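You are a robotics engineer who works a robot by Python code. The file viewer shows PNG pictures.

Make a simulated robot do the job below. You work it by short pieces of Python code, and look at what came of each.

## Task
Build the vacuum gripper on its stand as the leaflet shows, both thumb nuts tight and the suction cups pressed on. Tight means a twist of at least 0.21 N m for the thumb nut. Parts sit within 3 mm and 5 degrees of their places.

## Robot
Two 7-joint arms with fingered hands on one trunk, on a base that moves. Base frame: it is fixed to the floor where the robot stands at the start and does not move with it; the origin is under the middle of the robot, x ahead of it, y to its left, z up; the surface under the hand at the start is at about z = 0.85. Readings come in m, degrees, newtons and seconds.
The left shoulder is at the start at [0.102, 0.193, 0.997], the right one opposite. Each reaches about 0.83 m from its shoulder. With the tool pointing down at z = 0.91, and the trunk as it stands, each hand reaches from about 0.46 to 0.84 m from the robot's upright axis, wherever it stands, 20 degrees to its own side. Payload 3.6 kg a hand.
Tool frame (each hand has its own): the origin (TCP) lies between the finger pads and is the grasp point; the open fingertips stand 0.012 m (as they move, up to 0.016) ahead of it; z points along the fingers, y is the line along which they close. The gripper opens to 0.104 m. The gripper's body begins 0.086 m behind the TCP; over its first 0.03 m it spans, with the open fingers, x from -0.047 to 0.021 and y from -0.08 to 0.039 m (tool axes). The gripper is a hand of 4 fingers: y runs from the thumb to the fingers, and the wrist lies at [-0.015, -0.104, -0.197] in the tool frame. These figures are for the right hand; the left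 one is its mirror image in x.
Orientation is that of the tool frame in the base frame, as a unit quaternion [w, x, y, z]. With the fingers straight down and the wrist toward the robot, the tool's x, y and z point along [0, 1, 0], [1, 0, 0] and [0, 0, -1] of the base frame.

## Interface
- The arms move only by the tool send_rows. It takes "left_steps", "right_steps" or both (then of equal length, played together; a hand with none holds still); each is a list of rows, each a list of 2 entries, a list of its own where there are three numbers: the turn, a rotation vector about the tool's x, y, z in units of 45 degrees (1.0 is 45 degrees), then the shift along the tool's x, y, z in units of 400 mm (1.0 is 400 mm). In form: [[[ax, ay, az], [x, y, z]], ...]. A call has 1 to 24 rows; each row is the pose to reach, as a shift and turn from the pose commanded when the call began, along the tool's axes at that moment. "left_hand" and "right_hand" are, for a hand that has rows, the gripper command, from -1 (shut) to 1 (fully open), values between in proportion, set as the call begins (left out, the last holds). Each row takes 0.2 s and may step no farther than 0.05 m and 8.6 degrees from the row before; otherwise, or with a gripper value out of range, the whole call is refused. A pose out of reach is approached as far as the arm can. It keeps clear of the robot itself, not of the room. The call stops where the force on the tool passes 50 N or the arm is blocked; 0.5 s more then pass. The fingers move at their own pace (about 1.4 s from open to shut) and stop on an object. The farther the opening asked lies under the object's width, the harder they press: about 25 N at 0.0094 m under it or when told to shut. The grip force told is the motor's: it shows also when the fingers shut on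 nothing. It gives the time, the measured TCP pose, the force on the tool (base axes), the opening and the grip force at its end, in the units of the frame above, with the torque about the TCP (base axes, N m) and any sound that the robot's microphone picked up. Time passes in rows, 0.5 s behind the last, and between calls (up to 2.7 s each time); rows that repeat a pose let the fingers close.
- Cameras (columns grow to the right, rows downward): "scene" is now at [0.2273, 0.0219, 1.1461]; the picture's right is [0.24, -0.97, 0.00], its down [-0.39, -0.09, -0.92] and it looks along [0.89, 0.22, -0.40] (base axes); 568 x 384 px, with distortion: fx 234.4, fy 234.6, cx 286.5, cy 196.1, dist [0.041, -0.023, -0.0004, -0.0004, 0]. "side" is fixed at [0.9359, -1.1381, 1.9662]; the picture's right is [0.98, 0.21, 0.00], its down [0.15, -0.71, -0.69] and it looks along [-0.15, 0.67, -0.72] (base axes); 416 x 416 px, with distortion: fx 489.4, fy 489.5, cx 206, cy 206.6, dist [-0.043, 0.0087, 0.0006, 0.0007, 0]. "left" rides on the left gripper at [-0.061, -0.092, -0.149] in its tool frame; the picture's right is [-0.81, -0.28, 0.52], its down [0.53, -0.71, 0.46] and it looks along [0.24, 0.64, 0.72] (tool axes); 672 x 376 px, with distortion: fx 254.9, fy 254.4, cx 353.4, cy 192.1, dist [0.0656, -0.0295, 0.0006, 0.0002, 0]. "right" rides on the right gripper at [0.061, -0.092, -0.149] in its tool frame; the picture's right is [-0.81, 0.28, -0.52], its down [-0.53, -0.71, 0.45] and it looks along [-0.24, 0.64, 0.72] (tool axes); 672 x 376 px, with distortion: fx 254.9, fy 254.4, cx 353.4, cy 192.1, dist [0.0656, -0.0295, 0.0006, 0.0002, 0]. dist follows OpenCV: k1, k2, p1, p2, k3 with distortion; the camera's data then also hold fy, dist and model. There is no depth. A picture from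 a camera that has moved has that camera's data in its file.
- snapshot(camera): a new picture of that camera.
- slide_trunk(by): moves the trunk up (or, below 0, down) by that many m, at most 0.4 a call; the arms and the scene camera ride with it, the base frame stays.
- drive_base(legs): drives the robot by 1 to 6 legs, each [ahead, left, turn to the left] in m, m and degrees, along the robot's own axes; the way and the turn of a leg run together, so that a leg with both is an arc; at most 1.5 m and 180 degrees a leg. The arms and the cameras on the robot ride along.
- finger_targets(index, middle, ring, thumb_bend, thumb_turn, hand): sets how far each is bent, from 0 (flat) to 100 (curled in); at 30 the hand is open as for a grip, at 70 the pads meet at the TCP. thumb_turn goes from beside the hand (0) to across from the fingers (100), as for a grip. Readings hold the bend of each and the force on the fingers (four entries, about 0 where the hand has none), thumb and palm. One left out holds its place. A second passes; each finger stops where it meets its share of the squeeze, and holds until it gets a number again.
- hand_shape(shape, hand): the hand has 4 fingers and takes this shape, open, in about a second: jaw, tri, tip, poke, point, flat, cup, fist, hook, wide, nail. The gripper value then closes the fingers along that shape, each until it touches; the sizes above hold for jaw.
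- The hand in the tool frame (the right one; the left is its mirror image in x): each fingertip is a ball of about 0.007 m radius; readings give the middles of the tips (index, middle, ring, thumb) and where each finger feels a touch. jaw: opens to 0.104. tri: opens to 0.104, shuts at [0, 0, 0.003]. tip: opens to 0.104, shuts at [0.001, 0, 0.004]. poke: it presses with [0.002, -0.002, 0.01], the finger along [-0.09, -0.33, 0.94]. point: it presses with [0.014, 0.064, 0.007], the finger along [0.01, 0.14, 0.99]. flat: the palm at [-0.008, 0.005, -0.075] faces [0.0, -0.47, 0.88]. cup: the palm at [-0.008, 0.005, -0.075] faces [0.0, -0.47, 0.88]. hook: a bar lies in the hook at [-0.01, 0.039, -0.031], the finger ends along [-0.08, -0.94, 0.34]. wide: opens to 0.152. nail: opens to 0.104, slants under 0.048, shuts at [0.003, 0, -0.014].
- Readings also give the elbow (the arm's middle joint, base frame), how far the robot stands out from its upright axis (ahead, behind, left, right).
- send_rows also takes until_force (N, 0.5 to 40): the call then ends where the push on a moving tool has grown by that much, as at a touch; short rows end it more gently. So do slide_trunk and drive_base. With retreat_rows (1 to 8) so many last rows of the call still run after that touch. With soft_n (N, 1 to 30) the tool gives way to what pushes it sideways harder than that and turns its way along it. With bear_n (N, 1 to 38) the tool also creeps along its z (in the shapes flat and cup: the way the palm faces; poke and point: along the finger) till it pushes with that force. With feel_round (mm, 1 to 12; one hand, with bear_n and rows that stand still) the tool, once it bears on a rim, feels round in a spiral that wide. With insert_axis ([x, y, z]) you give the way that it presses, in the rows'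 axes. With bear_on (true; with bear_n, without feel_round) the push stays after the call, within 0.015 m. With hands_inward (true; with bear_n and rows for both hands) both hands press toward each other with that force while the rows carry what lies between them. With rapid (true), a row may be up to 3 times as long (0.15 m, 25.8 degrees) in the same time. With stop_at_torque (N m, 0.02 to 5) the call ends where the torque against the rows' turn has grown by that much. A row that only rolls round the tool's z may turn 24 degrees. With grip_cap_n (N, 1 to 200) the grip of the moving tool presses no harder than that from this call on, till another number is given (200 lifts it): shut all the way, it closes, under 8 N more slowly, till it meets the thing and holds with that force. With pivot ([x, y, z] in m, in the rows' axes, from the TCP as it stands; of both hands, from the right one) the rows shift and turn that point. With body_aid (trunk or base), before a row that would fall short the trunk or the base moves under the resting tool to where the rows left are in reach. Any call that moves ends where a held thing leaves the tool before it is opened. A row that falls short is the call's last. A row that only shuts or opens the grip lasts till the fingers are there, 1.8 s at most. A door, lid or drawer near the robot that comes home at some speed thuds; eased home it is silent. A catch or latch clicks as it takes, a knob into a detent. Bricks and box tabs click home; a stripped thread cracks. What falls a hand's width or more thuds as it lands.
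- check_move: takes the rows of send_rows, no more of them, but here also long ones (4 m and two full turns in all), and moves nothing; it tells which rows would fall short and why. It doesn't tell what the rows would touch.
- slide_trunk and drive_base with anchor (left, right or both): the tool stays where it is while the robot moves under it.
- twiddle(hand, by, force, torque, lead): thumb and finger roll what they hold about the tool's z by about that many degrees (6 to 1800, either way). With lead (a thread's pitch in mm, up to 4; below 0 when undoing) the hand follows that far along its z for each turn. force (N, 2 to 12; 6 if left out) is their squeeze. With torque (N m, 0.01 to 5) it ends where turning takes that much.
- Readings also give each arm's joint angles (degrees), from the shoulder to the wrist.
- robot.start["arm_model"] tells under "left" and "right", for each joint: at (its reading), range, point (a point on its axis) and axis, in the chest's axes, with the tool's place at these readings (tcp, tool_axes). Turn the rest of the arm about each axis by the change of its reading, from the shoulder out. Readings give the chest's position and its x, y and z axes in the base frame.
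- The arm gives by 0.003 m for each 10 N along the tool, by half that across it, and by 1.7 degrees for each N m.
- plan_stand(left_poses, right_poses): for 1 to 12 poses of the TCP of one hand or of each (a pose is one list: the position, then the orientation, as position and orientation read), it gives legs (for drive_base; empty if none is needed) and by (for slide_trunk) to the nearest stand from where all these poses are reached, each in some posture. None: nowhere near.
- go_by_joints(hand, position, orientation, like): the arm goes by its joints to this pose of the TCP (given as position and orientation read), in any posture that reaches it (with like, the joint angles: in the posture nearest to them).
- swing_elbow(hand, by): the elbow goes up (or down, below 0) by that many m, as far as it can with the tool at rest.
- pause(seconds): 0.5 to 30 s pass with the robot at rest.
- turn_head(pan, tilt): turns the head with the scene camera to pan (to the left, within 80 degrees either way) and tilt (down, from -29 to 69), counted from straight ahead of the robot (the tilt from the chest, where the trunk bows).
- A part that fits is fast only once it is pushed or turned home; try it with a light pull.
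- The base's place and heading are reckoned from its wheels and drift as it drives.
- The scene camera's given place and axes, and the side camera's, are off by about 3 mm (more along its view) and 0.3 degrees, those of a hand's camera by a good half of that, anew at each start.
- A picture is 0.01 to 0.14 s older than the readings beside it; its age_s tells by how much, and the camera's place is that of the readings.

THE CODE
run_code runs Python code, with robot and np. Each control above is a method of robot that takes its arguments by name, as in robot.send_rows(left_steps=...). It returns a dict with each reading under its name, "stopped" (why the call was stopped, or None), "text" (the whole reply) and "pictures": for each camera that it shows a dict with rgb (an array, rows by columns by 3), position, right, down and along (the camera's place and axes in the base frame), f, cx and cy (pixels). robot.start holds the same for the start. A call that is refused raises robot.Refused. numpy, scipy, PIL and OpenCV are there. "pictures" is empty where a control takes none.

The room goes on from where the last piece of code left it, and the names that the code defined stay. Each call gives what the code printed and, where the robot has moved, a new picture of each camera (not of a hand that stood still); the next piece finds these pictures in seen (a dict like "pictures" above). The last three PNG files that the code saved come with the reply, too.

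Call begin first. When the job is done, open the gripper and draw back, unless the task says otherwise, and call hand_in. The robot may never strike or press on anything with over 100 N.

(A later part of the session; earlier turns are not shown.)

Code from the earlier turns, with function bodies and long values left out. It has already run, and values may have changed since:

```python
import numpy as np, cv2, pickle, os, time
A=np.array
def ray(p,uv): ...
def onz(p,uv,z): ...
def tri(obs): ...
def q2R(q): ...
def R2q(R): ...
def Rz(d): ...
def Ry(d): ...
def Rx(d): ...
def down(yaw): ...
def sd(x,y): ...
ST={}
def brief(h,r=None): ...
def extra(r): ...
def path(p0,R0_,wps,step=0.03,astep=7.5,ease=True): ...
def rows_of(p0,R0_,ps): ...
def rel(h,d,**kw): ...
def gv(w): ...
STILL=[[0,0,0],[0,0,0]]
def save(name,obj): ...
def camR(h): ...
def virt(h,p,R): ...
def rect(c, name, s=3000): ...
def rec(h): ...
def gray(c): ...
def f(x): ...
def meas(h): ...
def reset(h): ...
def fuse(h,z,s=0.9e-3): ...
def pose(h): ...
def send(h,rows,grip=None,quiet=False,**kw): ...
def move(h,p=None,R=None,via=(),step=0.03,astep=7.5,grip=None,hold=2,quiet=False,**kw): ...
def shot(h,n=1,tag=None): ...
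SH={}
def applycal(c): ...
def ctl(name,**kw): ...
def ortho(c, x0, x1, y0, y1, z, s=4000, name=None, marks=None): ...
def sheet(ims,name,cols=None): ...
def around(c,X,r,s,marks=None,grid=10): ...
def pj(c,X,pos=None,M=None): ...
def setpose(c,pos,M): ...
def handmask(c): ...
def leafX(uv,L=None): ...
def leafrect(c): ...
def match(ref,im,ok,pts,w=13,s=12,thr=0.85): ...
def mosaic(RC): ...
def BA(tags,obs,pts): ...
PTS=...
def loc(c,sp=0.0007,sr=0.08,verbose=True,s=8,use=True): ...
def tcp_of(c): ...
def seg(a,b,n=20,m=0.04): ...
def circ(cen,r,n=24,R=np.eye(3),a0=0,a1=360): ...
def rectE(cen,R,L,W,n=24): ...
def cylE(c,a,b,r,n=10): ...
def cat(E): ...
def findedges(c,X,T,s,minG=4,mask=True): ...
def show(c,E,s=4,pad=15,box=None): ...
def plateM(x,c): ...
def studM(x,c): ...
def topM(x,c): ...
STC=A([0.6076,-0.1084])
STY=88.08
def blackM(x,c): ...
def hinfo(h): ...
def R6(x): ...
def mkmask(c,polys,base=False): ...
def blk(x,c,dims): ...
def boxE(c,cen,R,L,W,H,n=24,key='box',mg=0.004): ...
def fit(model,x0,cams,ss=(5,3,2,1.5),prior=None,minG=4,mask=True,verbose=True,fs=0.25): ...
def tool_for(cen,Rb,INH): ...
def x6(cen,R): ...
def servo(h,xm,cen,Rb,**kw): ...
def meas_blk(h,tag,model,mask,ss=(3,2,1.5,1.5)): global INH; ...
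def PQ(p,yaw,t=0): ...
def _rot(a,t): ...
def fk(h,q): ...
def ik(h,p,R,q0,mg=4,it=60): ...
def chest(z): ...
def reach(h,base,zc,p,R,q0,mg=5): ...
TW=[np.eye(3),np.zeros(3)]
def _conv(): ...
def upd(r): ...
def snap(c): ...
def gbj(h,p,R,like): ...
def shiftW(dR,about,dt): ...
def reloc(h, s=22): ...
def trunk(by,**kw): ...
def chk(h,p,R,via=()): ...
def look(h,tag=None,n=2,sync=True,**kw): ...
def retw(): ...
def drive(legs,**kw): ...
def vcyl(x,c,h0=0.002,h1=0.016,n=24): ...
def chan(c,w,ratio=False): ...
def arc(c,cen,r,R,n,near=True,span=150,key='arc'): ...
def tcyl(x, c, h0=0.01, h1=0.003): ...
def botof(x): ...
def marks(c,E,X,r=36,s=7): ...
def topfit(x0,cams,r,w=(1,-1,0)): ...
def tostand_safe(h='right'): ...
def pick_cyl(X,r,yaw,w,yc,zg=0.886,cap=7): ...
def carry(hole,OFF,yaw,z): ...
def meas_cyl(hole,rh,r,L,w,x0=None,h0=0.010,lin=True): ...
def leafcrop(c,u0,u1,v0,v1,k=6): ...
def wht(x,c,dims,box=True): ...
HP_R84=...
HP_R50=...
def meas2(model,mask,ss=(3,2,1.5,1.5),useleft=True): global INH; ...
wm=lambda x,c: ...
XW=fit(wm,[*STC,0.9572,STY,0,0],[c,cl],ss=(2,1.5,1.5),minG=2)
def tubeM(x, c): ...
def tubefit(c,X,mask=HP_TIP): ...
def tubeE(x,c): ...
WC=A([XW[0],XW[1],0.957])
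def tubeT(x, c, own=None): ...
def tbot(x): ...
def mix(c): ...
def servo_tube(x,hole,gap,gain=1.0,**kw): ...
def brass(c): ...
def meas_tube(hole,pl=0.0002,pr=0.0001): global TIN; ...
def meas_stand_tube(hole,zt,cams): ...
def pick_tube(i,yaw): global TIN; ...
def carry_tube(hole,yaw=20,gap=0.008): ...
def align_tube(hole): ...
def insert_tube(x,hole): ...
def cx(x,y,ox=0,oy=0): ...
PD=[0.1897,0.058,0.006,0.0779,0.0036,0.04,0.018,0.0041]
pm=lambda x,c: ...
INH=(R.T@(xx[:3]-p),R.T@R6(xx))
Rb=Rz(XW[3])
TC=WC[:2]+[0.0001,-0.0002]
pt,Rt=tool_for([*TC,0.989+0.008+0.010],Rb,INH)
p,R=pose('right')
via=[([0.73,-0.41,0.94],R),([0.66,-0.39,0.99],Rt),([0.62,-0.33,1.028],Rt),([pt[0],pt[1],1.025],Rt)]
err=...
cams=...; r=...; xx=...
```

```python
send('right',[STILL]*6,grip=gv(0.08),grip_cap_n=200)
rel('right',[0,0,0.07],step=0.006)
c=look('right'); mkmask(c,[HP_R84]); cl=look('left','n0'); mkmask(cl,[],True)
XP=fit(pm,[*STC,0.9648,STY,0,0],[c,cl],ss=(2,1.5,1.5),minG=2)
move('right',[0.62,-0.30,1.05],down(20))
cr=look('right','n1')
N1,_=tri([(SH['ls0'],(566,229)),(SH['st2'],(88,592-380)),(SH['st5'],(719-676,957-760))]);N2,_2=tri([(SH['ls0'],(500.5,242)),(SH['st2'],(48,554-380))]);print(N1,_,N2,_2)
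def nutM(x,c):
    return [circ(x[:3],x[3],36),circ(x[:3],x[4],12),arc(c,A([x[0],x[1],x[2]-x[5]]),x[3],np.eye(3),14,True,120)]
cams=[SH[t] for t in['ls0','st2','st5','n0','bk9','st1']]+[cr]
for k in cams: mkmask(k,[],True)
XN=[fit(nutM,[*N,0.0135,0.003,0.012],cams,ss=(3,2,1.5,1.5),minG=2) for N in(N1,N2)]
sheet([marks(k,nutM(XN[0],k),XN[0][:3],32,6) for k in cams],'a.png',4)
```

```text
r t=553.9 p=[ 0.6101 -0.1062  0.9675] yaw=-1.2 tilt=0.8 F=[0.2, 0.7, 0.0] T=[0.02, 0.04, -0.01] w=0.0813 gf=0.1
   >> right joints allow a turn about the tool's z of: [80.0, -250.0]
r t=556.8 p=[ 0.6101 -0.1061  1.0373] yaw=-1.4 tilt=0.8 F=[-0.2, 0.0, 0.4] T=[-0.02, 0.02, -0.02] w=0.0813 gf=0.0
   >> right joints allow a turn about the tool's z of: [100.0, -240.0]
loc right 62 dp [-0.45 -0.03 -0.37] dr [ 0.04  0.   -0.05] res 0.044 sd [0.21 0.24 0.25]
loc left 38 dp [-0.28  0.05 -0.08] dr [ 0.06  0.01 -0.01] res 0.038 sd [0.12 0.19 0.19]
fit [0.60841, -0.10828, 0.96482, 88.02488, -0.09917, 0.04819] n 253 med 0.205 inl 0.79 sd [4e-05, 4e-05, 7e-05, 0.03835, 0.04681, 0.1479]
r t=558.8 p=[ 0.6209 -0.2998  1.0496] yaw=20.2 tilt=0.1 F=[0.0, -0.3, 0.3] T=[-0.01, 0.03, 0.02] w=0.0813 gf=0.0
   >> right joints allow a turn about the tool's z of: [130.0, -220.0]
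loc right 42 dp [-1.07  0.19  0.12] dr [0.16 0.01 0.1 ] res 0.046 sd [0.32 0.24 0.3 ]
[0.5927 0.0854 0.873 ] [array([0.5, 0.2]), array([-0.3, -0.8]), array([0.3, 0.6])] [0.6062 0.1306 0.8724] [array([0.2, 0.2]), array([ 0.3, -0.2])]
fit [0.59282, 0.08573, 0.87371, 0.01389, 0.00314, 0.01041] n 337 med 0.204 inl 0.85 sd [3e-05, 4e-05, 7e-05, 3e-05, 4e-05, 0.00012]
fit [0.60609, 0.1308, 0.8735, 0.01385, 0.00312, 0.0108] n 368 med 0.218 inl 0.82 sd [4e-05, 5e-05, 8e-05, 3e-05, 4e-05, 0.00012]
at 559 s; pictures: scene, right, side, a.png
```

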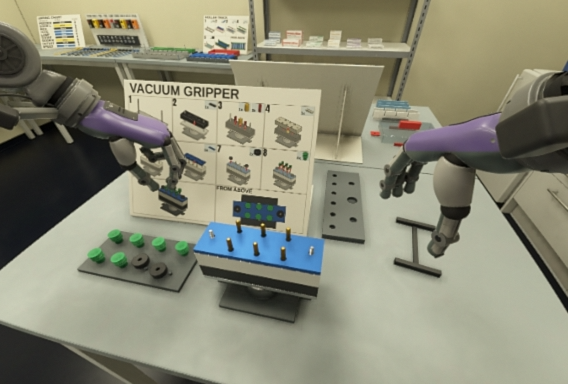

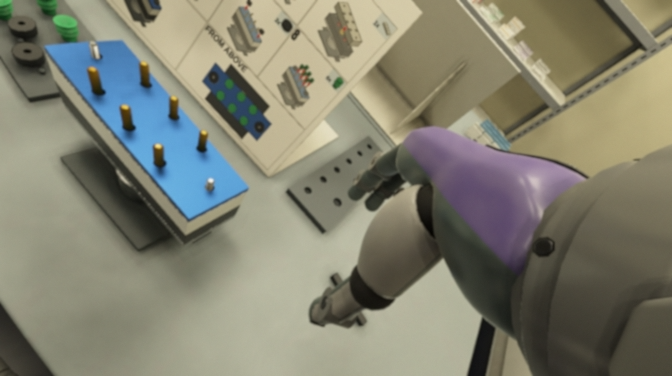

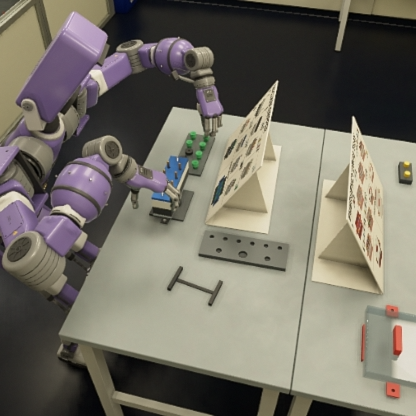

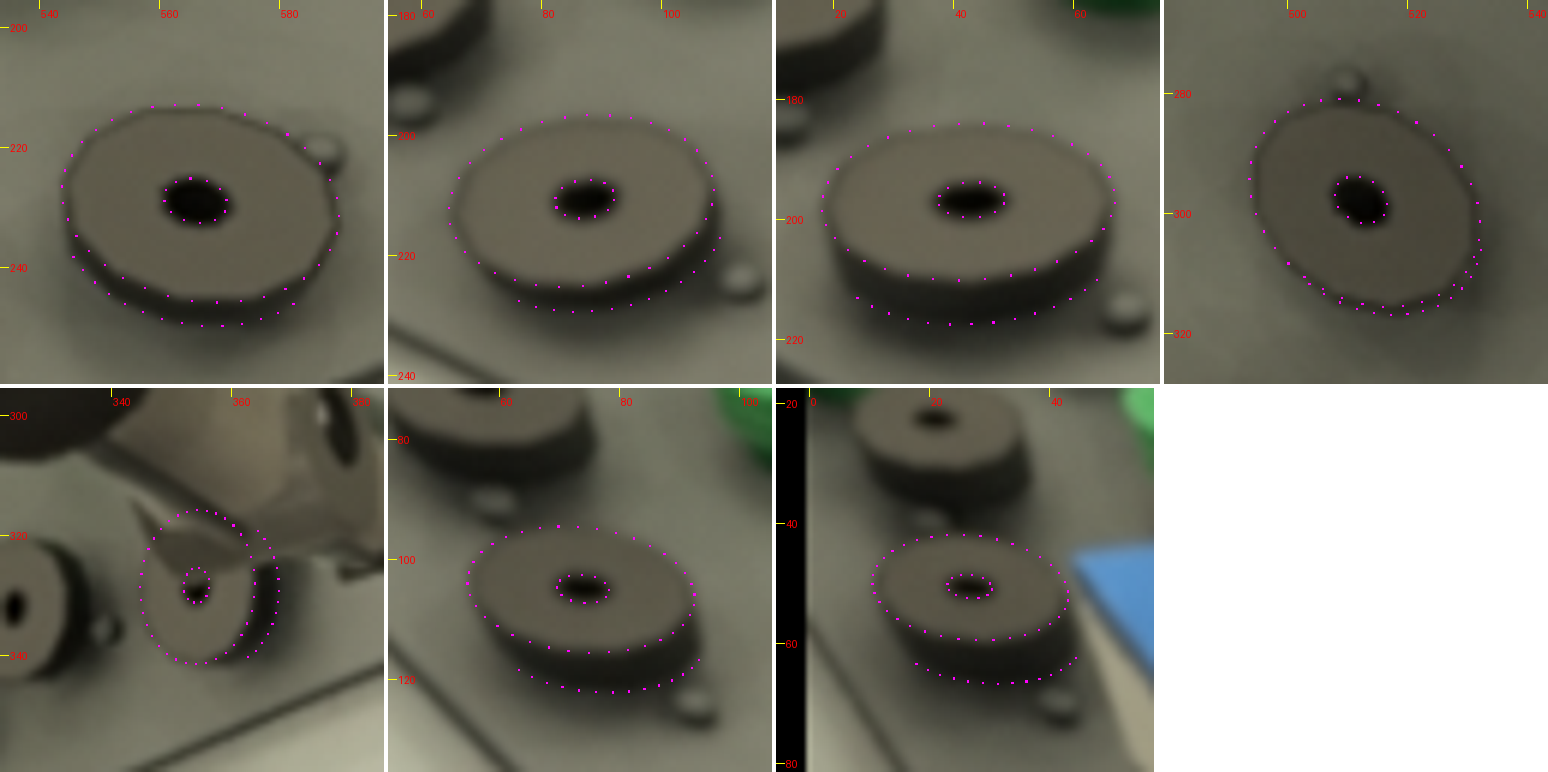

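```python
L0=SH['ls0'];S2=SH['st2'];S5=SH['st5'];S1=SH['st1']
print('corner',tri([(L0,(557,148.5)),(S2,(197,572-380)),(S5,(839-676,954-760))]))
print('corner',tri([(L0,(656,233)),(S2,(122,644-380)),(S5,(748-676,1017-760))]))
print('peg1',tri([(L0,(587,220.5)),(S2,(113,223)),(S5,(68.5,215.5))]))
print('peg2',tri([(L0,(524.5,248)),(S2,(57.5,194))]))
cu=[((397,244),(532,242)),((440,222),(589,217)),((489,198),(652,190)),((545,170),None),((416,289),(573,291)),((466,266),(641,265))]
def cupM(x,c): return [circ(x[:3],x[3],30)]
CUP=[]
for k,(a,b) in enumerate(cu):
    X=onz(L0,a,0.882); 
    cams=[chan(SH[t],[-1,1,0]) for t in['ls0','bk9','st2','bk0','n0','ls7','st1']]
    x=fit(lambda x,c:[arc(c,A(x[:3]),x[3],np.eye(3),24,False,200)],[*X,0.0105],cams,ss=(5,4,3,2,1.5),minG=5); CUP.append(x)
sheet([marks(SH[t],cupM(CUP[k],0),CUP[k][:3]-[0,0,0.008],32,7) for t,k in[('st2',3),('st2',2),('st5',2),('st1',3),('ls0',3),('bk0',4),('st5',1),('n1',3)]],'a.png',4)
show(S5,nutM(XN[0],S5),5,box=(0,100,180,270)).save('b.png')
```

```text
corner (array([0.6659, 0.0345, 0.8551]), [array([0.6, 1.3]), array([ 0.2, -0.1]), array([ 0.9, -0.7])])
corner (array([0.5682, 0.0388, 0.8556]), [array([-0.5, -0.3]), array([-0.9,  0.6]), array([ 0.8, -0.2])])
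peg1 (array([0.5948, 0.0671, 0.8621]), [array([-0.4,  0.1]), array([0.1, 0.9]), array([ 0.3, -0.8])])
peg2 (array([0.5967, 0.1171, 0.8626]), [array([-0.4, -0.5]), array([-0.4,  0.4])])
fit [0.64858, 0.21479, 0.88251, 0.01087] n 112 med 0.073 inl 1.0 sd [5e-05, 4e-05, 0.00013, 5e-05]
fit [0.64665, 0.16495, 0.8827, 0.01085] n 150 med 0.072 inl 1.0 sd [4e-05, 4e-05, 9e-05, 4e-05]
fit [0.64477, 0.11503, 0.88263, 0.01086] n 133 med 0.083 inl 1.0 sd [4e-05, 4e-05, 0.00012, 4e-05]
fit [0.64284, 0.06513, 0.88275, 0.01083] n 114 med 0.081 inl 1.0 sd [4e-05, 4e-05, 0.00012, 4e-05]
fit [0.6006, 0.21667, 0.88256, 0.01089] n 78 med 0.049 inl 1.0 sd [5e-05, 4e-05, 0.00013, 5e-05]
fit [0.59865, 0.16679, 0.88286, 0.01091] n 94 med 0.072 inl 1.0 sd [5e-05, 5e-05, 0.0001, 5e-05]
at 559 s; pictures: a.png, b.png
```

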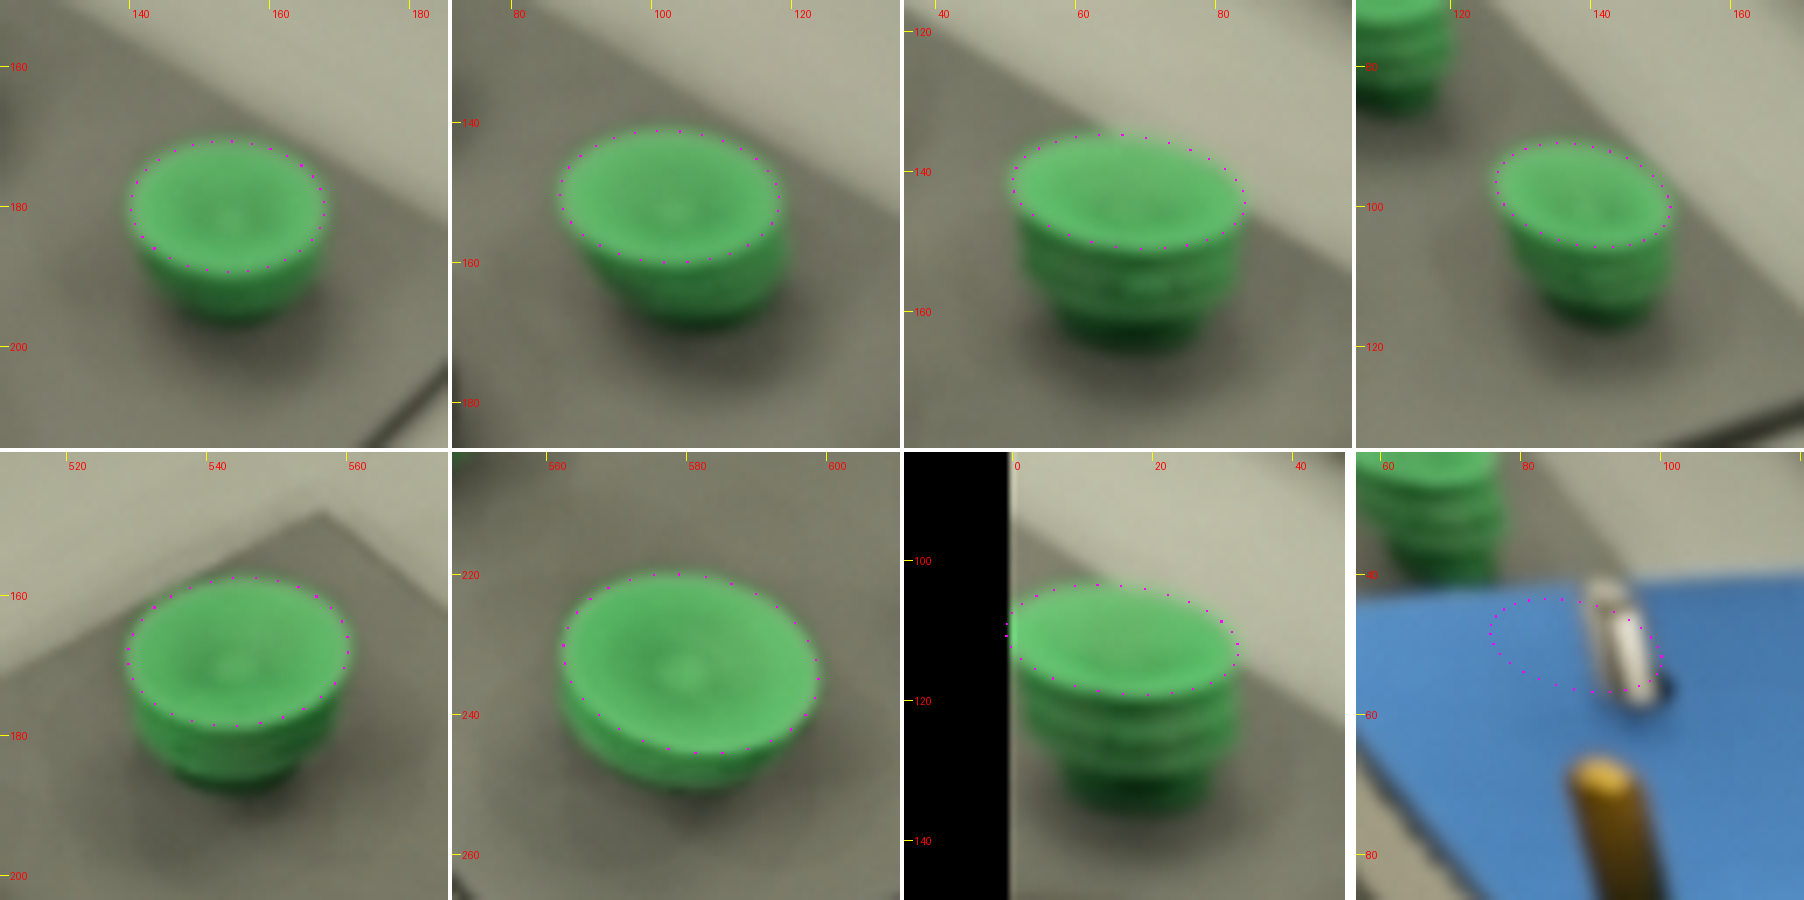

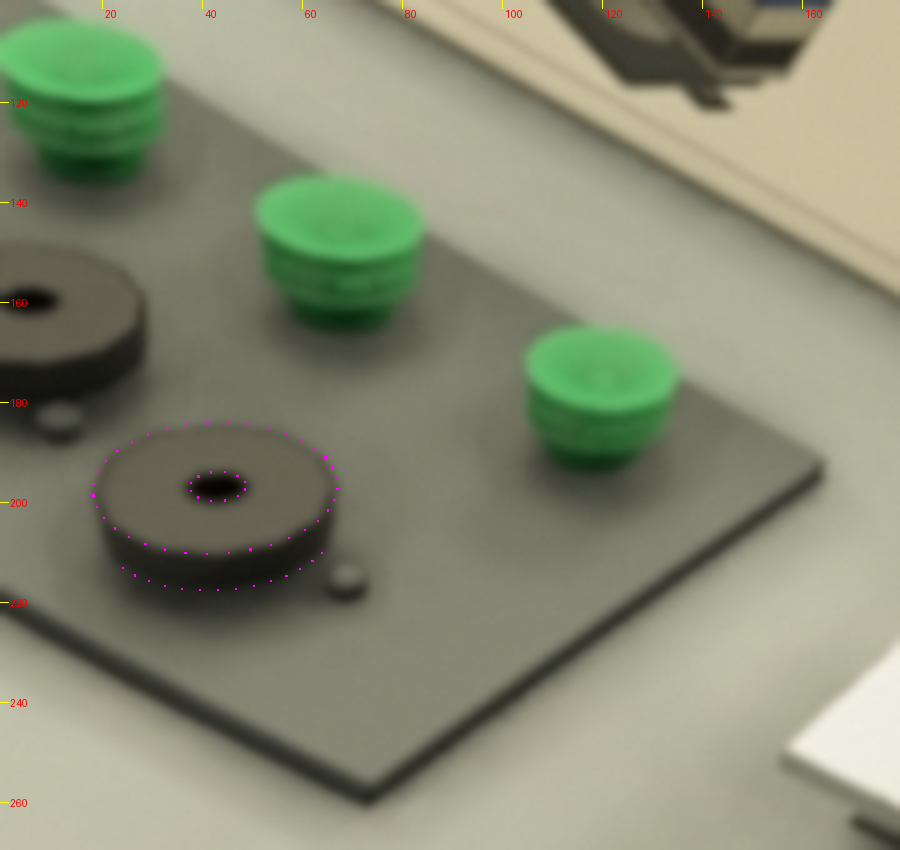

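```python
SL=A([*STC,0])+0.0779*Rz(STY)[:,0]; SR=A([*STC,0])-0.0779*Rz(STY)[:,0]; print(SL,SR)
qL=ST['left_joint angles']; qR=ST['right_joint angles']; print(qL,qR)
def yawrange(h,base,zc,p,q0):
    ok=[y for y in range(-120,121,20) if reach(h,base,zc,p,down(y),q0)[1]<1e-3]; return ok[0] if ok else None,ok[-1] if ok else None,len(ok)
for zc in(1.06,1.12):
  for base in[(0.1,-0.1,0),(0.15,-0.1,0),(0.15,-0.2,0),(0.2,-0.2,0),(0.15,-0.05,-15),(0.1,-0.15,0)]:
    print(zc,base,[yawrange('left',base,zc,p,qL) for p in([SL[0],SL[1],0.99],[SR[0],SR[1],0.99],[0.648,0.215,0.88],[0.593,0.086,0.872])],[reach('right',base,zc,[0.68,-0.33,1.0],down(y),qR)[1]<1e-3 for y in(20,45)])
for p,y,t in [([0.68,-0.30,1.0],55,0),([0.68,-0.30,1.0],35,0),([0.70,-0.28,1.0],35,0),([0.70,-0.28,1.02],45,0),([0.70,-0.28,1.0],45,-10)]:
    c=virt('right',p,Rz(y)@Ry(t)@down(0)); uv=pj(c,leafX(PTS)); m=handmask(dict(c,name='right')); iu=uv.round().astype(int); ins=(iu[:,0]>10)&(iu[:,0]<660)&(iu[:,1]>10)&(iu[:,1]<366)
    print(p,y,t,c['position'],(m[iu[ins,1],iu[ins,0]]>0).sum(),pj(c,[[SL[0],SL[1],1.0],[SR[0],SR[1],1.0],[0.59,-0.068,1.02],[0.625,-0.148,1.0]]).round().tolist())
```

```text
[ 0.6102 -0.0305  0.    ] [ 0.605  -0.1863  0.    ]
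[108.7, 75.9, -61.7, 105.8, 107.5, -73.1, -25.9] [135.5, 53.8, -77.7, 135.9, 80.1, -83.6, 64.0]
1.06 (0.1, -0.1, 0) [(-120, 80, 11), (-120, 60, 10), (-120, 120, 13), (-120, 100, 12)] [np.True_, np.True_]
1.06 (0.15, -0.1, 0) [(-120, 80, 11), (-120, 60, 10), (-120, 120, 13), (-120, 80, 8)] [np.True_, np.True_]
1.06 (0.15, -0.2, 0) [(-120, 60, 10), (-120, 80, 11), (-120, 120, 13), (-120, 100, 11)] [np.True_, np.True_]
1.06 (0.2, -0.2, 0) [(-120, 40, 7), (-120, 60, 10), (-120, 120, 13), (-120, 80, 6)] [np.True_, np.True_]
1.06 (0.15, -0.05, -15) [(-120, 40, 9), (-120, 60, 10), (-120, 60, 10), (-120, 120, 6)] [np.True_, np.True_]
1.06 (0.1, -0.15, 0) [(-120, 80, 11), (-120, 80, 11), (-120, 120, 13), (-120, 100, 12)] [np.True_, np.True_]
1.12 (0.1, -0.1, 0) [(-120, 120, 13), (-120, 80, 11), (-120, 120, 13), (-120, 100, 12)] [np.True_, np.True_]
1.12 (0.15, -0.1, 0) [(-120, 100, 12), (-120, 80, 11), (-120, 120, 13), (-120, 80, 10)] [np.True_, np.True_]
1.12 (0.15, -0.2, 0) [(-120, 100, 12), (-120, 100, 12), (-120, 120, 13), (-120, 100, 12)] [np.True_, np.True_]
1.12 (0.2, -0.2, 0) [(-120, 80, 8), (-120, 80, 11), (-120, 120, 13), (-120, 80, 7)] [np.True_, np.True_]
1.12 (0.15, -0.05, -15) [(-120, 120, 12), (-120, 100, 12), (-120, 100, 12), (-120, 120, 6)] [np.True_, np.True_]
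1.12 (0.1, -0.15, 0) [(-120, 120, 13), (-120, 100, 12), (-120, 120, 13), (-120, 100, 12)] [np.True_, np.True_]
[0.68, -0.3, 1.0] 55 0 [ 0.5783 -0.3414  1.1481] 62 [[220.0, -30.0], [223.0, 93.0], [197.0, -44.0], [248.0, 64.0]]
[0.68, -0.3, 1.0] 35 0 [ 0.5702 -0.3041  1.1481] 34 [[86.0, -57.0], [158.0, 119.0], [58.0, -59.0], [172.0, 70.0]]
[0.7, -0.28, 1.0] 35 0 [ 0.5902 -0.2841  1.1481] 40 [[57.0, -44.0], [126.0, 154.0], [24.0, -40.0], [146.0, 94.0]]
[0.7, -0.28, 1.02] 45 0 [ 0.5926 -0.3031  1.1681] 55 [[132.0, -15.0], [158.0, 147.0], [99.0, -19.0], [184.0, 102.0]]
[0.7, -0.28, 1.0] 45 -10 [ 0.5754 -0.3203  1.1298] 78 [[131.0, -15.0], [157.0, 127.0], [101.0, -31.0], [184.0, 89.0]]
at 559 s; pictures: none, as the robot has not moved
```

```python
drive([[-0.1,0.05,0]])
look('left',sp=0.003,sr=0.3,s=14); look('right',sp=0.003,sr=0.3,s=14); print(TW)
ctl('turn_head',pan=12,tilt=25)
ctl('hand_shape',shape='tri',hand='right'); send('right',[STILL]*7,grip=gv(0.008),quiet=True)
OBSR=Rz(45)@Ry(-10)@down(0)
assert chk('right',[0.70,-0.25,1.03],OBSR,via=[([0.62,-0.30,1.05],down(35))]); move('right',[0.70,-0.25,1.03],OBSR,via=[([0.62,-0.30,1.05],down(35))])
N=XN[0]; Rg=down(0); pg=A([N[0],N[1],0.8718])-Rg@A([0,0.0003,0])
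assert chk('left',pg+[0,0,0.035],Rg,via=[([0.59,0.12,0.97],Rg)]); move('left',pg+[0,0,0.035],Rg,via=[([0.59,0.12,0.97],Rg)],grip=gv(0.037)); hinfo('left')
c=look('left','n2'); cr=look('right')
marks(c,nutM(N,c),N[:3],60,7).save('a.png')
leafcrop(look('right',n=6,verbose=False),250,490,135,250).save('b.png')
```

```text
base [0.0997, -0.155, 0.3] chest [0.1609, -0.1547, 1.1368]
loc left 40 dp [0.49 0.58 0.1 ] dr [ 0.14 -0.07 -0.01] res 0.028 sd [0.6  0.54 0.52]
loc right 53 dp [-0.05  0.66  0.62] dr [ 0.03  0.04 -0.12] res 0.051 sd [0.51 0.65 0.84]
[array([[ 1.    ,  0.0019,  0.    ],
       [-0.0019,  1.    , -0.    ],
       [-0.    ,  0.    ,  1.    ]]), array([-0.0001,  0.0018,  0.    ])]
every row is in reach
r t=568.5 p=[ 0.6996 -0.2507  1.0301] yaw=45.0 tilt=10.0 F=[-0.1, 0.5, 0.6] T=[0.01, 0.01, -0.03] w=0.0077 gf=0.0
   >> right joints allow a turn about the tool's z of: [180.0, -100.0]
every row is in reach
l t=571.2 p=[0.5932 0.0855 0.9066] yaw=0.1 tilt=0.1 F=[0.4, 0.4, -0.8] T=[-0.02, 0.05, -0.04] w=0.036 gf=0.1
   >> left joints allow a turn about the tool's z of: [220.0, -130.0]
  tips [[-0.009, 0.0266, 0.0041], [0.0092, 0.0252, 0.0036], [0.0249, -0.0072, -0.0545], [-0.0004, -0.0269, 0.0027]] ff [0.0, 0.0, 0.0, 0.0, 0.0, 0.0] bend [56.0, 56.0, 95.0, 57.0, 100.0]
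loc left 38 dp [0.88 0.33 0.76] dr [-0.11 -0.02  0.01] res 0.031 sd [0.14 0.25 0.24]
loc right 93 dp [-0.36  0.03 -0.33] dr [ 0.01 -0.16 -0.05] res 0.055 sd [0.16 0.1  0.18]
at 571 s; pictures: scene, right, left, side, a.png, b.png
```

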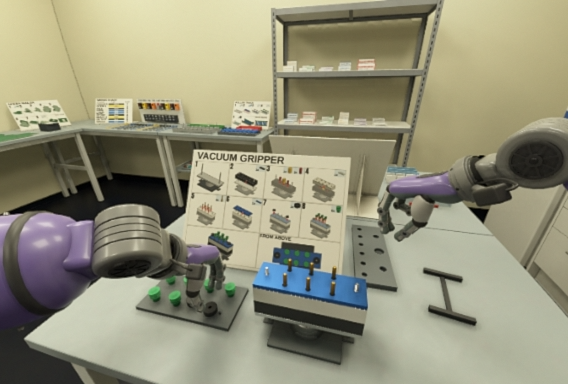

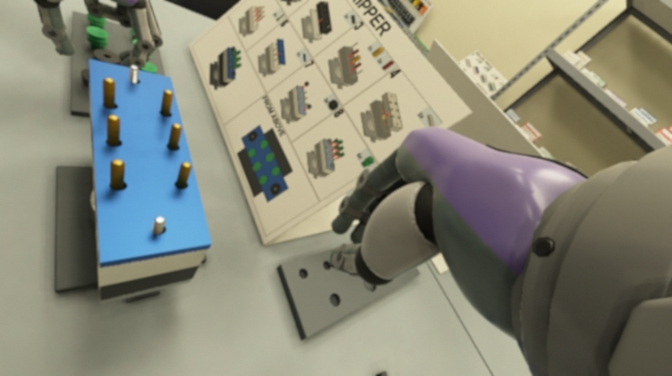

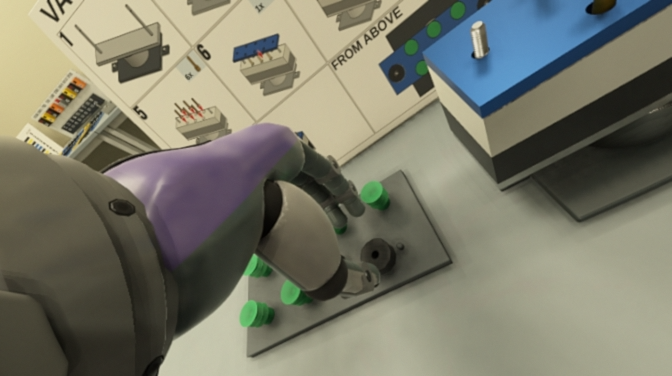

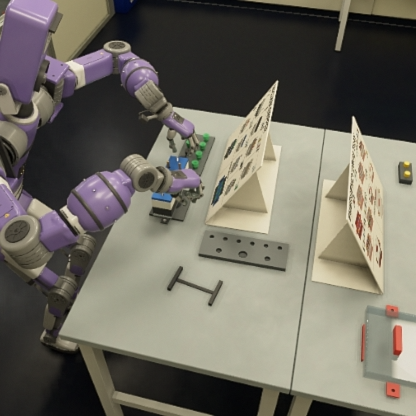

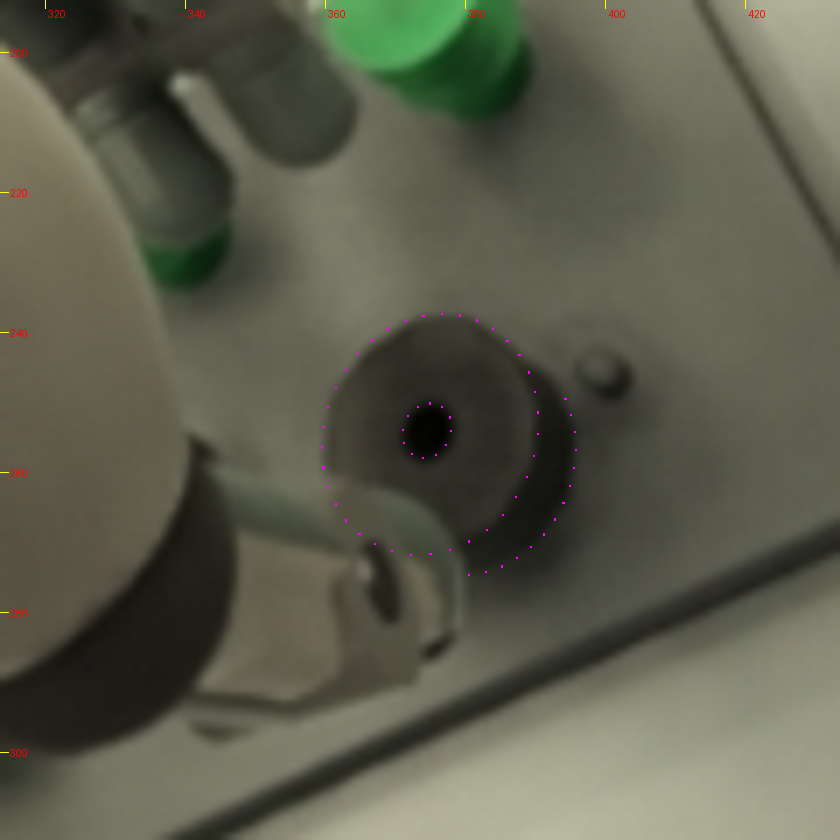

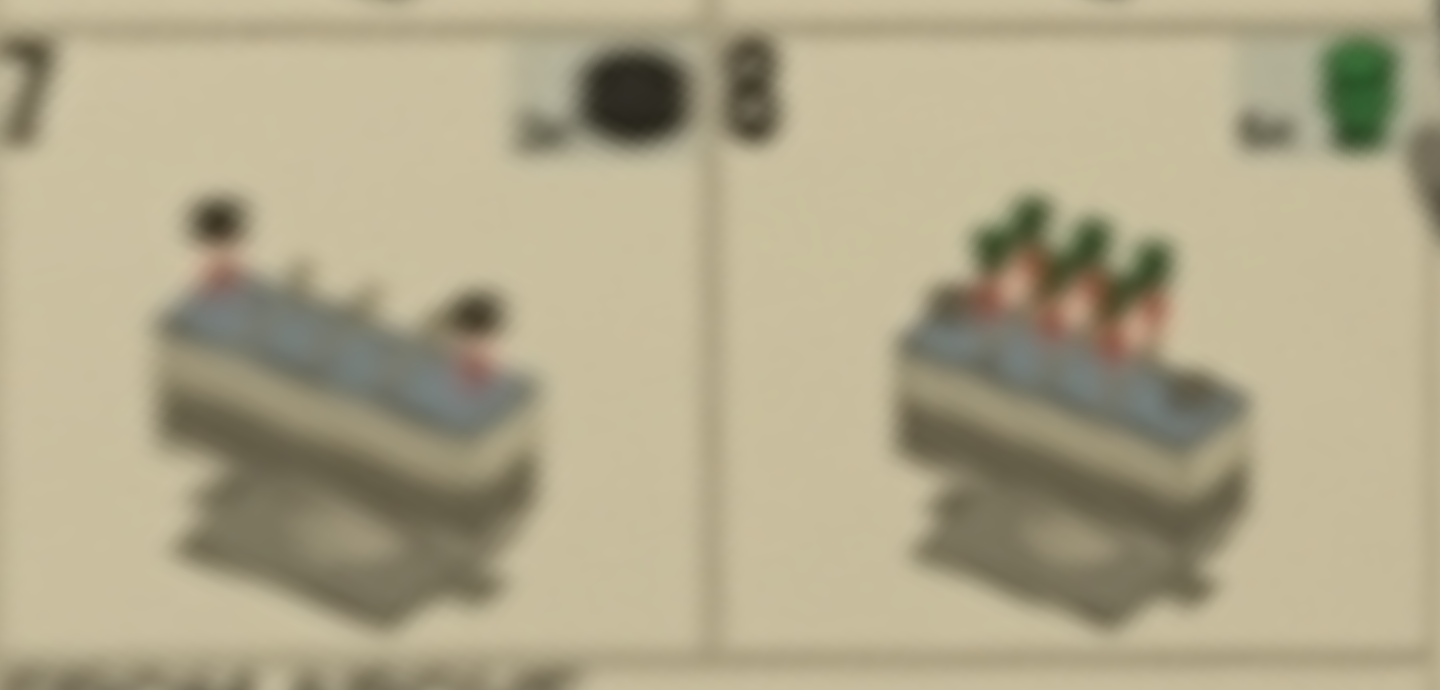

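```python
HP_LT=[[0,130],[100,160],[170,138],[250,118],[295,120],[325,148],[355,180],[368,210],[362,220],[348,228],[340,234],[343,256],[372,260],[383,272],[381,292],[335,302],[305,305],[262,265],[225,310],[175,345],[165,376],[0,376]]
pg=A([N[0],N[1],0.8718])-Rg@A([0,0.0003,0])
r=move('left',pg,Rg,step=0.004,until_force=2.5); assert not r['stopped']
c1=look('left'); p,R=tcp_of(c1); print(R.T@(N[:3]-p))
send('left',[STILL]*10,grip=-1,grip_cap_n=8); hinfo('left')
rel('left',[0,0,0.03],step=0.003); hinfo('left')
c2=look('left'); s=shot('scene',4); p2,R2=tcp_of(c2)
sheet([marks(c1,nutM(N,c1),N[:3],36,7),marks(c2,nutM(N+np.r_[p2-p,0,0,0],c2),N[:3]+p2-p,36,7),around(s,p2,25,10)],'a.png')
NIN=(R.T@(N[:3]-p),A([0,0,-1.]))
```

```text
l t=573.6 p=[0.5924 0.0858 0.8717] yaw=0.0 tilt=0.1 F=[0.1, 0.5, 0.8] T=[-0.01, 0.01, 0.01] w=0.036 gf=0.0
   >> left joints allow a turn about the tool's z of: [220.0, -110.0]
loc left 23 dp [-0.52 -0.19 -0.12] dr [ 0.05  0.04 -0.02] res 0.023 sd [0.17 0.25 0.25]
[ 0.0001  0.0011 -0.0022]
l t=576.6 p=[0.5917 0.0856 0.8715] yaw=0.0 tilt=0.1 F=[-0.1, 0.3, 0.4] T=[0.02, 0.01, 0.0] w=0.0197 gf=7.8
   >> left joints allow a turn about the tool's z of: [220.0, -110.0]
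  tips [[-0.009, 0.017, 0.0043], [0.0093, 0.0175, 0.0043], [0.0248, -0.0054, -0.0647], [-0.0006, -0.0185, 0.0033]] ff [3.6, 4.3, 0.0, 0.0, 7.7, 0.0] bend [62.0, 62.0, 100.0, 62.0, 100.0]
l t=579.1 p=[0.5918 0.0857 0.9014] yaw=0.0 tilt=0.1 F=[-0.3, -0.2, -1.1] T=[-0.01, 0.02, -0.02] w=0.0197 gf=8.1
   >> left joints allow a turn about the tool's z of: [220.0, -110.0]
  tips [[-0.009, 0.017, 0.0043], [0.0093, 0.0175, 0.0043], [0.0248, -0.0054, -0.0647], [-0.0006, -0.0185, 0.0033]] ff [3.7, 4.2, 0.0, 0.0, 7.6, 0.0] bend [62.0, 62.0, 100.0, 62.0, 100.0]
loc left 35 dp [0.08 0.05 0.35] dr [ 0.05 -0.   -0.05] res 0.022 sd [0.15 0.25 0.26]
at 579 s; pictures: scene, left, side, a.png
```

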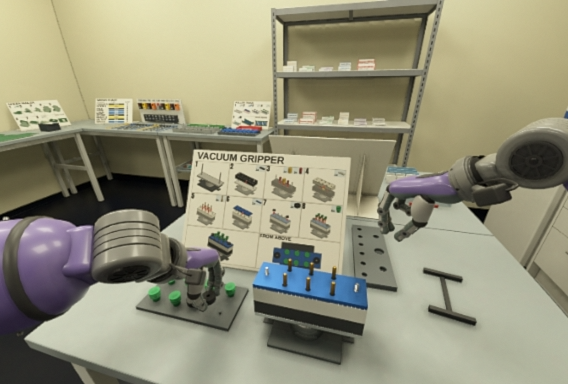

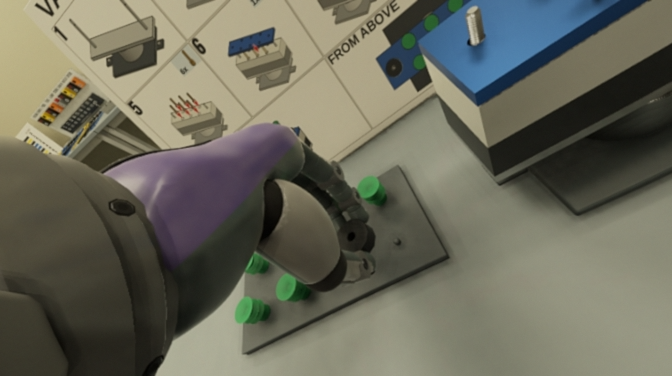

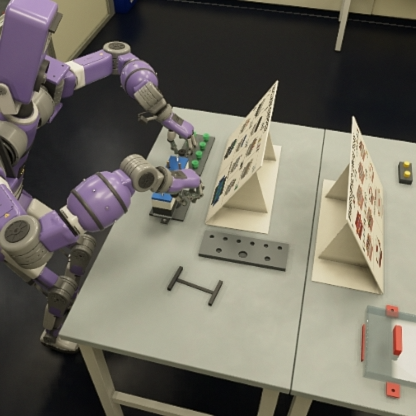

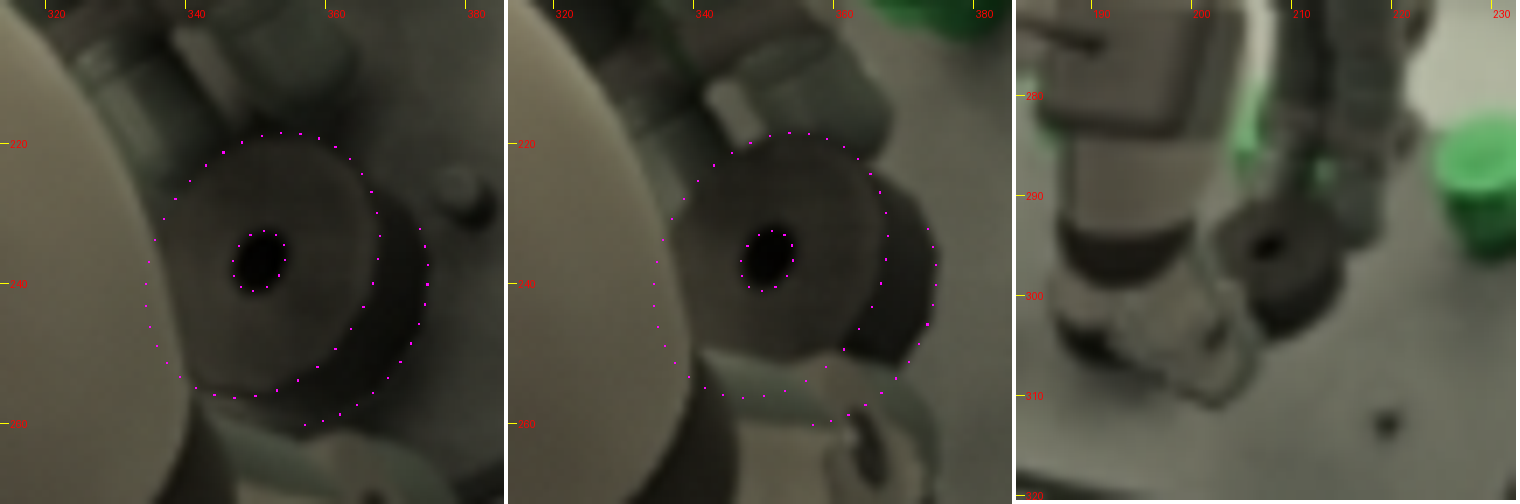

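```python
p,R=pose('left')
move('left',[0.64,-0.06,1.06],R,via=[([p[0],p[1]+0.01,1.0],R),([0.61,0.03,1.05],R)],step=0.02)
cr=look('right',n=4); cl=look('left'); s=shot('scene',4); p,R=pose('left')
print(pj(cr,p))
sheet([marks(cr,[circ(p+R@NIN[0],0.014)],p-[0,0,0.005],32,8),around(s,p,22,11)],'a.png')
```

```text
l t=583.0 p=[ 0.6404 -0.0596  1.059 ] yaw=0.1 tilt=0.3 F=[-0.4, 0.4, -0.2] T=[0.03, 0.0, 0.03] w=0.0199 gf=8.3
   >> left joints allow a turn about the tool's z of: [150.0, -130.0]
loc right 86 dp [-0.2   0.92 -1.68] dr [0.1  0.03 0.01] res 0.058 sd [0.17 0.11 0.19]
loc left 33 dp [-0.42 -0.62 -0.98] dr [ 0.06  0.07 -0.01] res 0.033 sd [0.21 0.23 0.24]
[[198.0475   9.6482]]
at 583 s; pictures: scene, left, side, a.png
```

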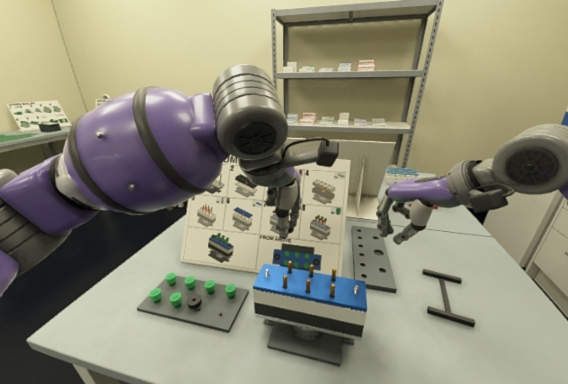

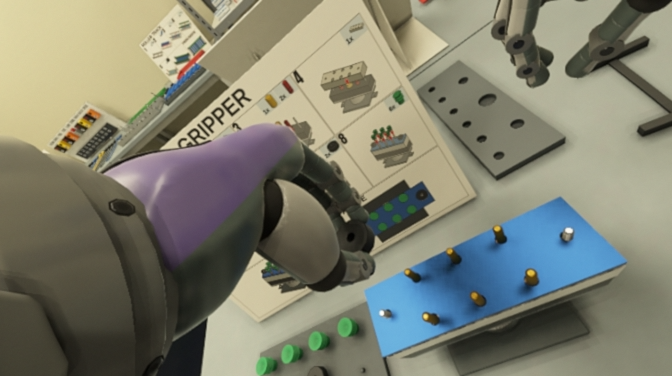

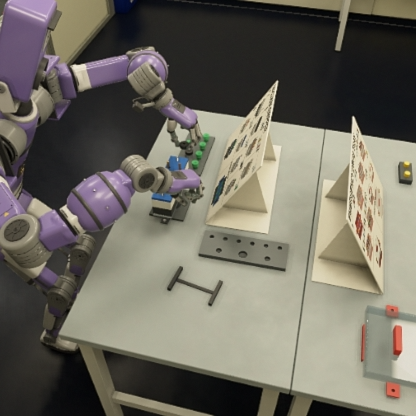

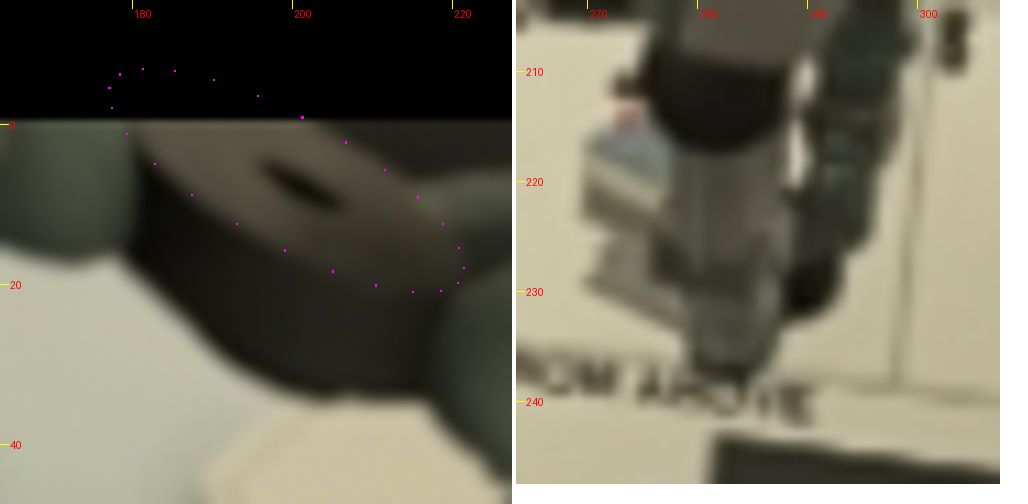

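```python
p,R=pose('left')
move('left',[0.66,0.16,1.0],Rz(0)@Ry(-0)@down(0),via=[([0.62,0.05,1.05],R)],step=0.02)
cl=look('left',n=4); s=shot('scene',6)
pts=[[0.5928,0.0857,0.8555],[0.5948,0.0671,0.8621],[0.5967,0.1171,0.8626]]
sheet([around(cl,[0.598,0.1,0.86],60,7,marks=pts),around(s,[0.598,0.1,0.86],35,12)],'a.png')
```

```text
l t=586.3 p=[0.6602 0.1597 1.0008] yaw=0.2 tilt=0.4 F=[0.0, -0.1, -0.4] T=[0.02, 0.02, -0.01] w=0.0197 gf=8.0
   >> left joints allow a turn about the tool's z of: [120.0, -150.0]
loc left 65 dp [-0.11 -0.09  0.82] dr [0.04 0.04 0.05] res 0.025 sd [0.11 0.14 0.16]
at 586 s; pictures: scene, left, side, a.png
```

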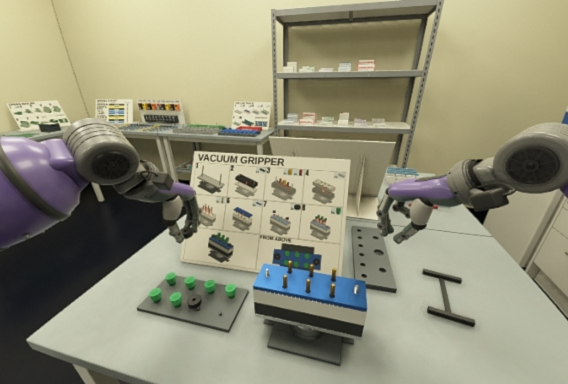

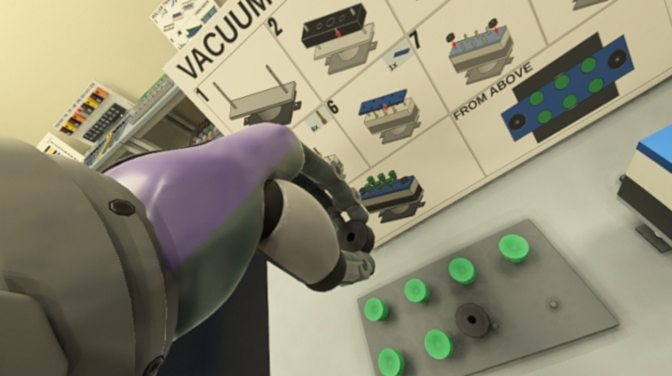

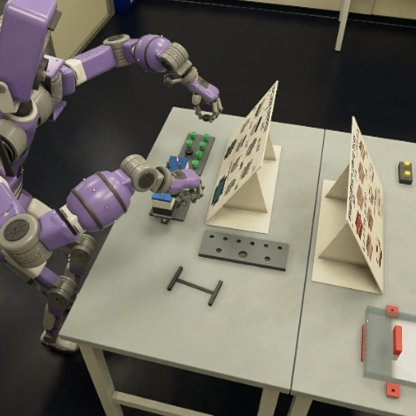

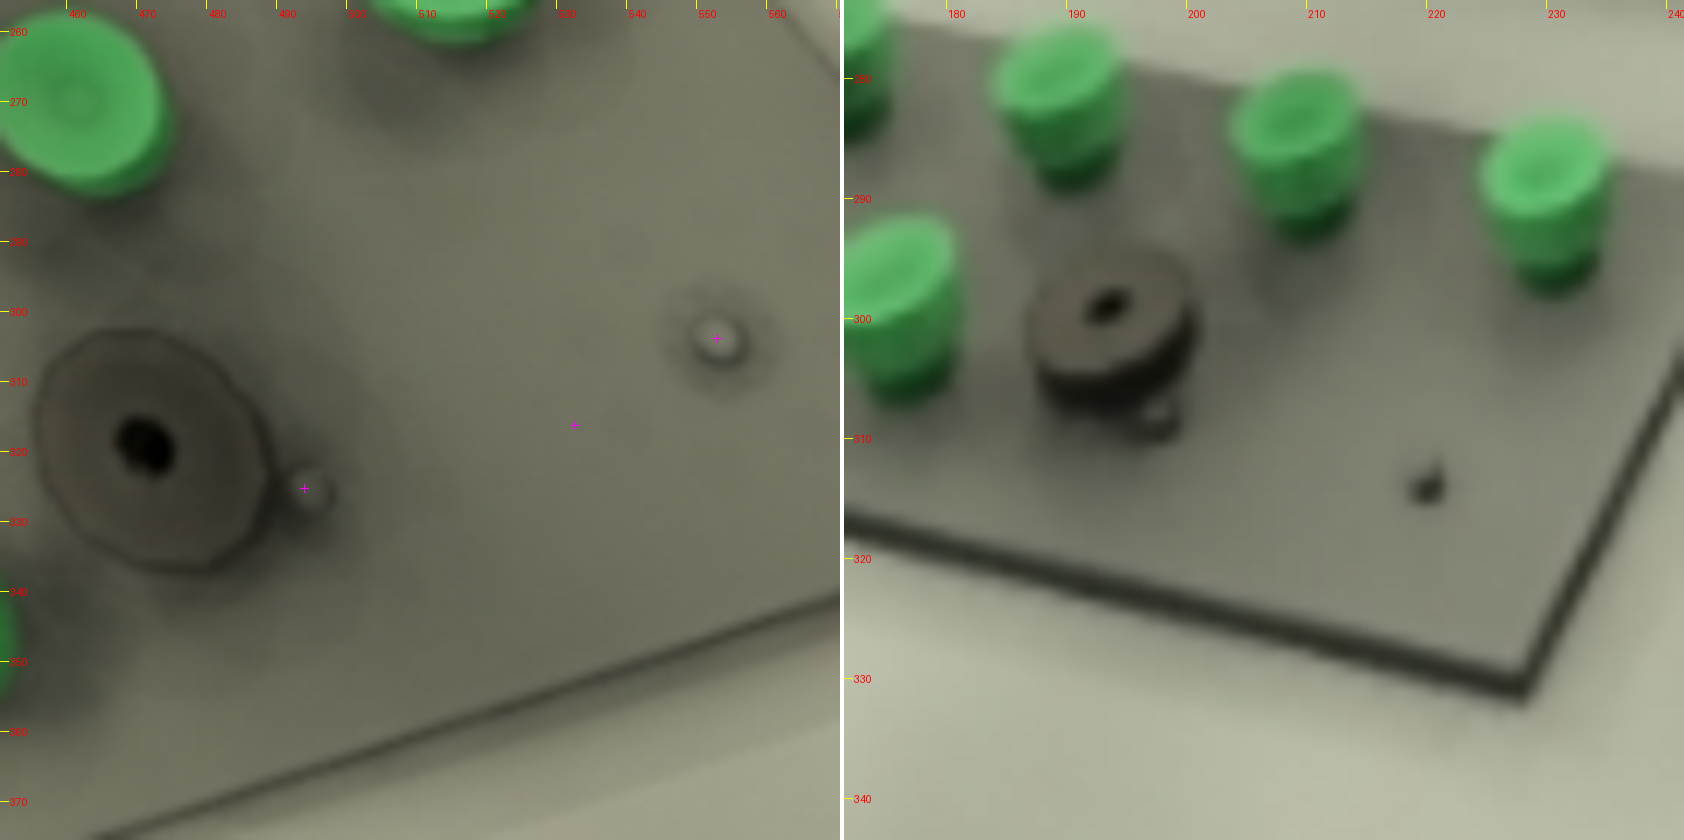

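```python
Rv=Rx(-35)@down(0)
assert chk('left',[0.64,-0.08,1.04],Rv,via=[([0.62,0.05,1.06],down(0))])
move('left',[0.64,-0.08,1.04],Rv,via=[([0.62,0.05,1.06],down(0))],step=0.02,astep=5)
cr=look('right',n=4); cl=look('left'); p,R=tcp_of(cl)
o=p+R@NIN[0]; z=-R[:,2]
Rn=R@np.diag([1,-1,-1])
marks(cr,[circ(o,0.014,36,Rn),circ(o-0.012*z,0.014,36,Rn),circ(o-0.016*z,0.006,16,Rn)],p,36,12).save('a.png')
```

```text
every row is in reach
l t=589.6 p=[ 0.6396 -0.0794  1.0414] yaw=-0.4 tilt=35.2 F=[0.3, -1.5, -0.3] T=[0.01, -0.04, -0.04] w=0.0192 gf=8.2
   >> left joints allow a turn about the tool's z of: [200.0, -130.0]
loc right 81 dp [-0.62  0.39  0.79] dr [ 0.1  -0.03 -0.  ] res 0.053 sd [0.18 0.11 0.19]
loc left 42 dp [-0.36 -0.4  -0.02] dr [ 0.43  0.05 -0.08] res 0.034 sd [0.16 0.21 0.29]
at 590 s; pictures: scene, left, side, a.png
```

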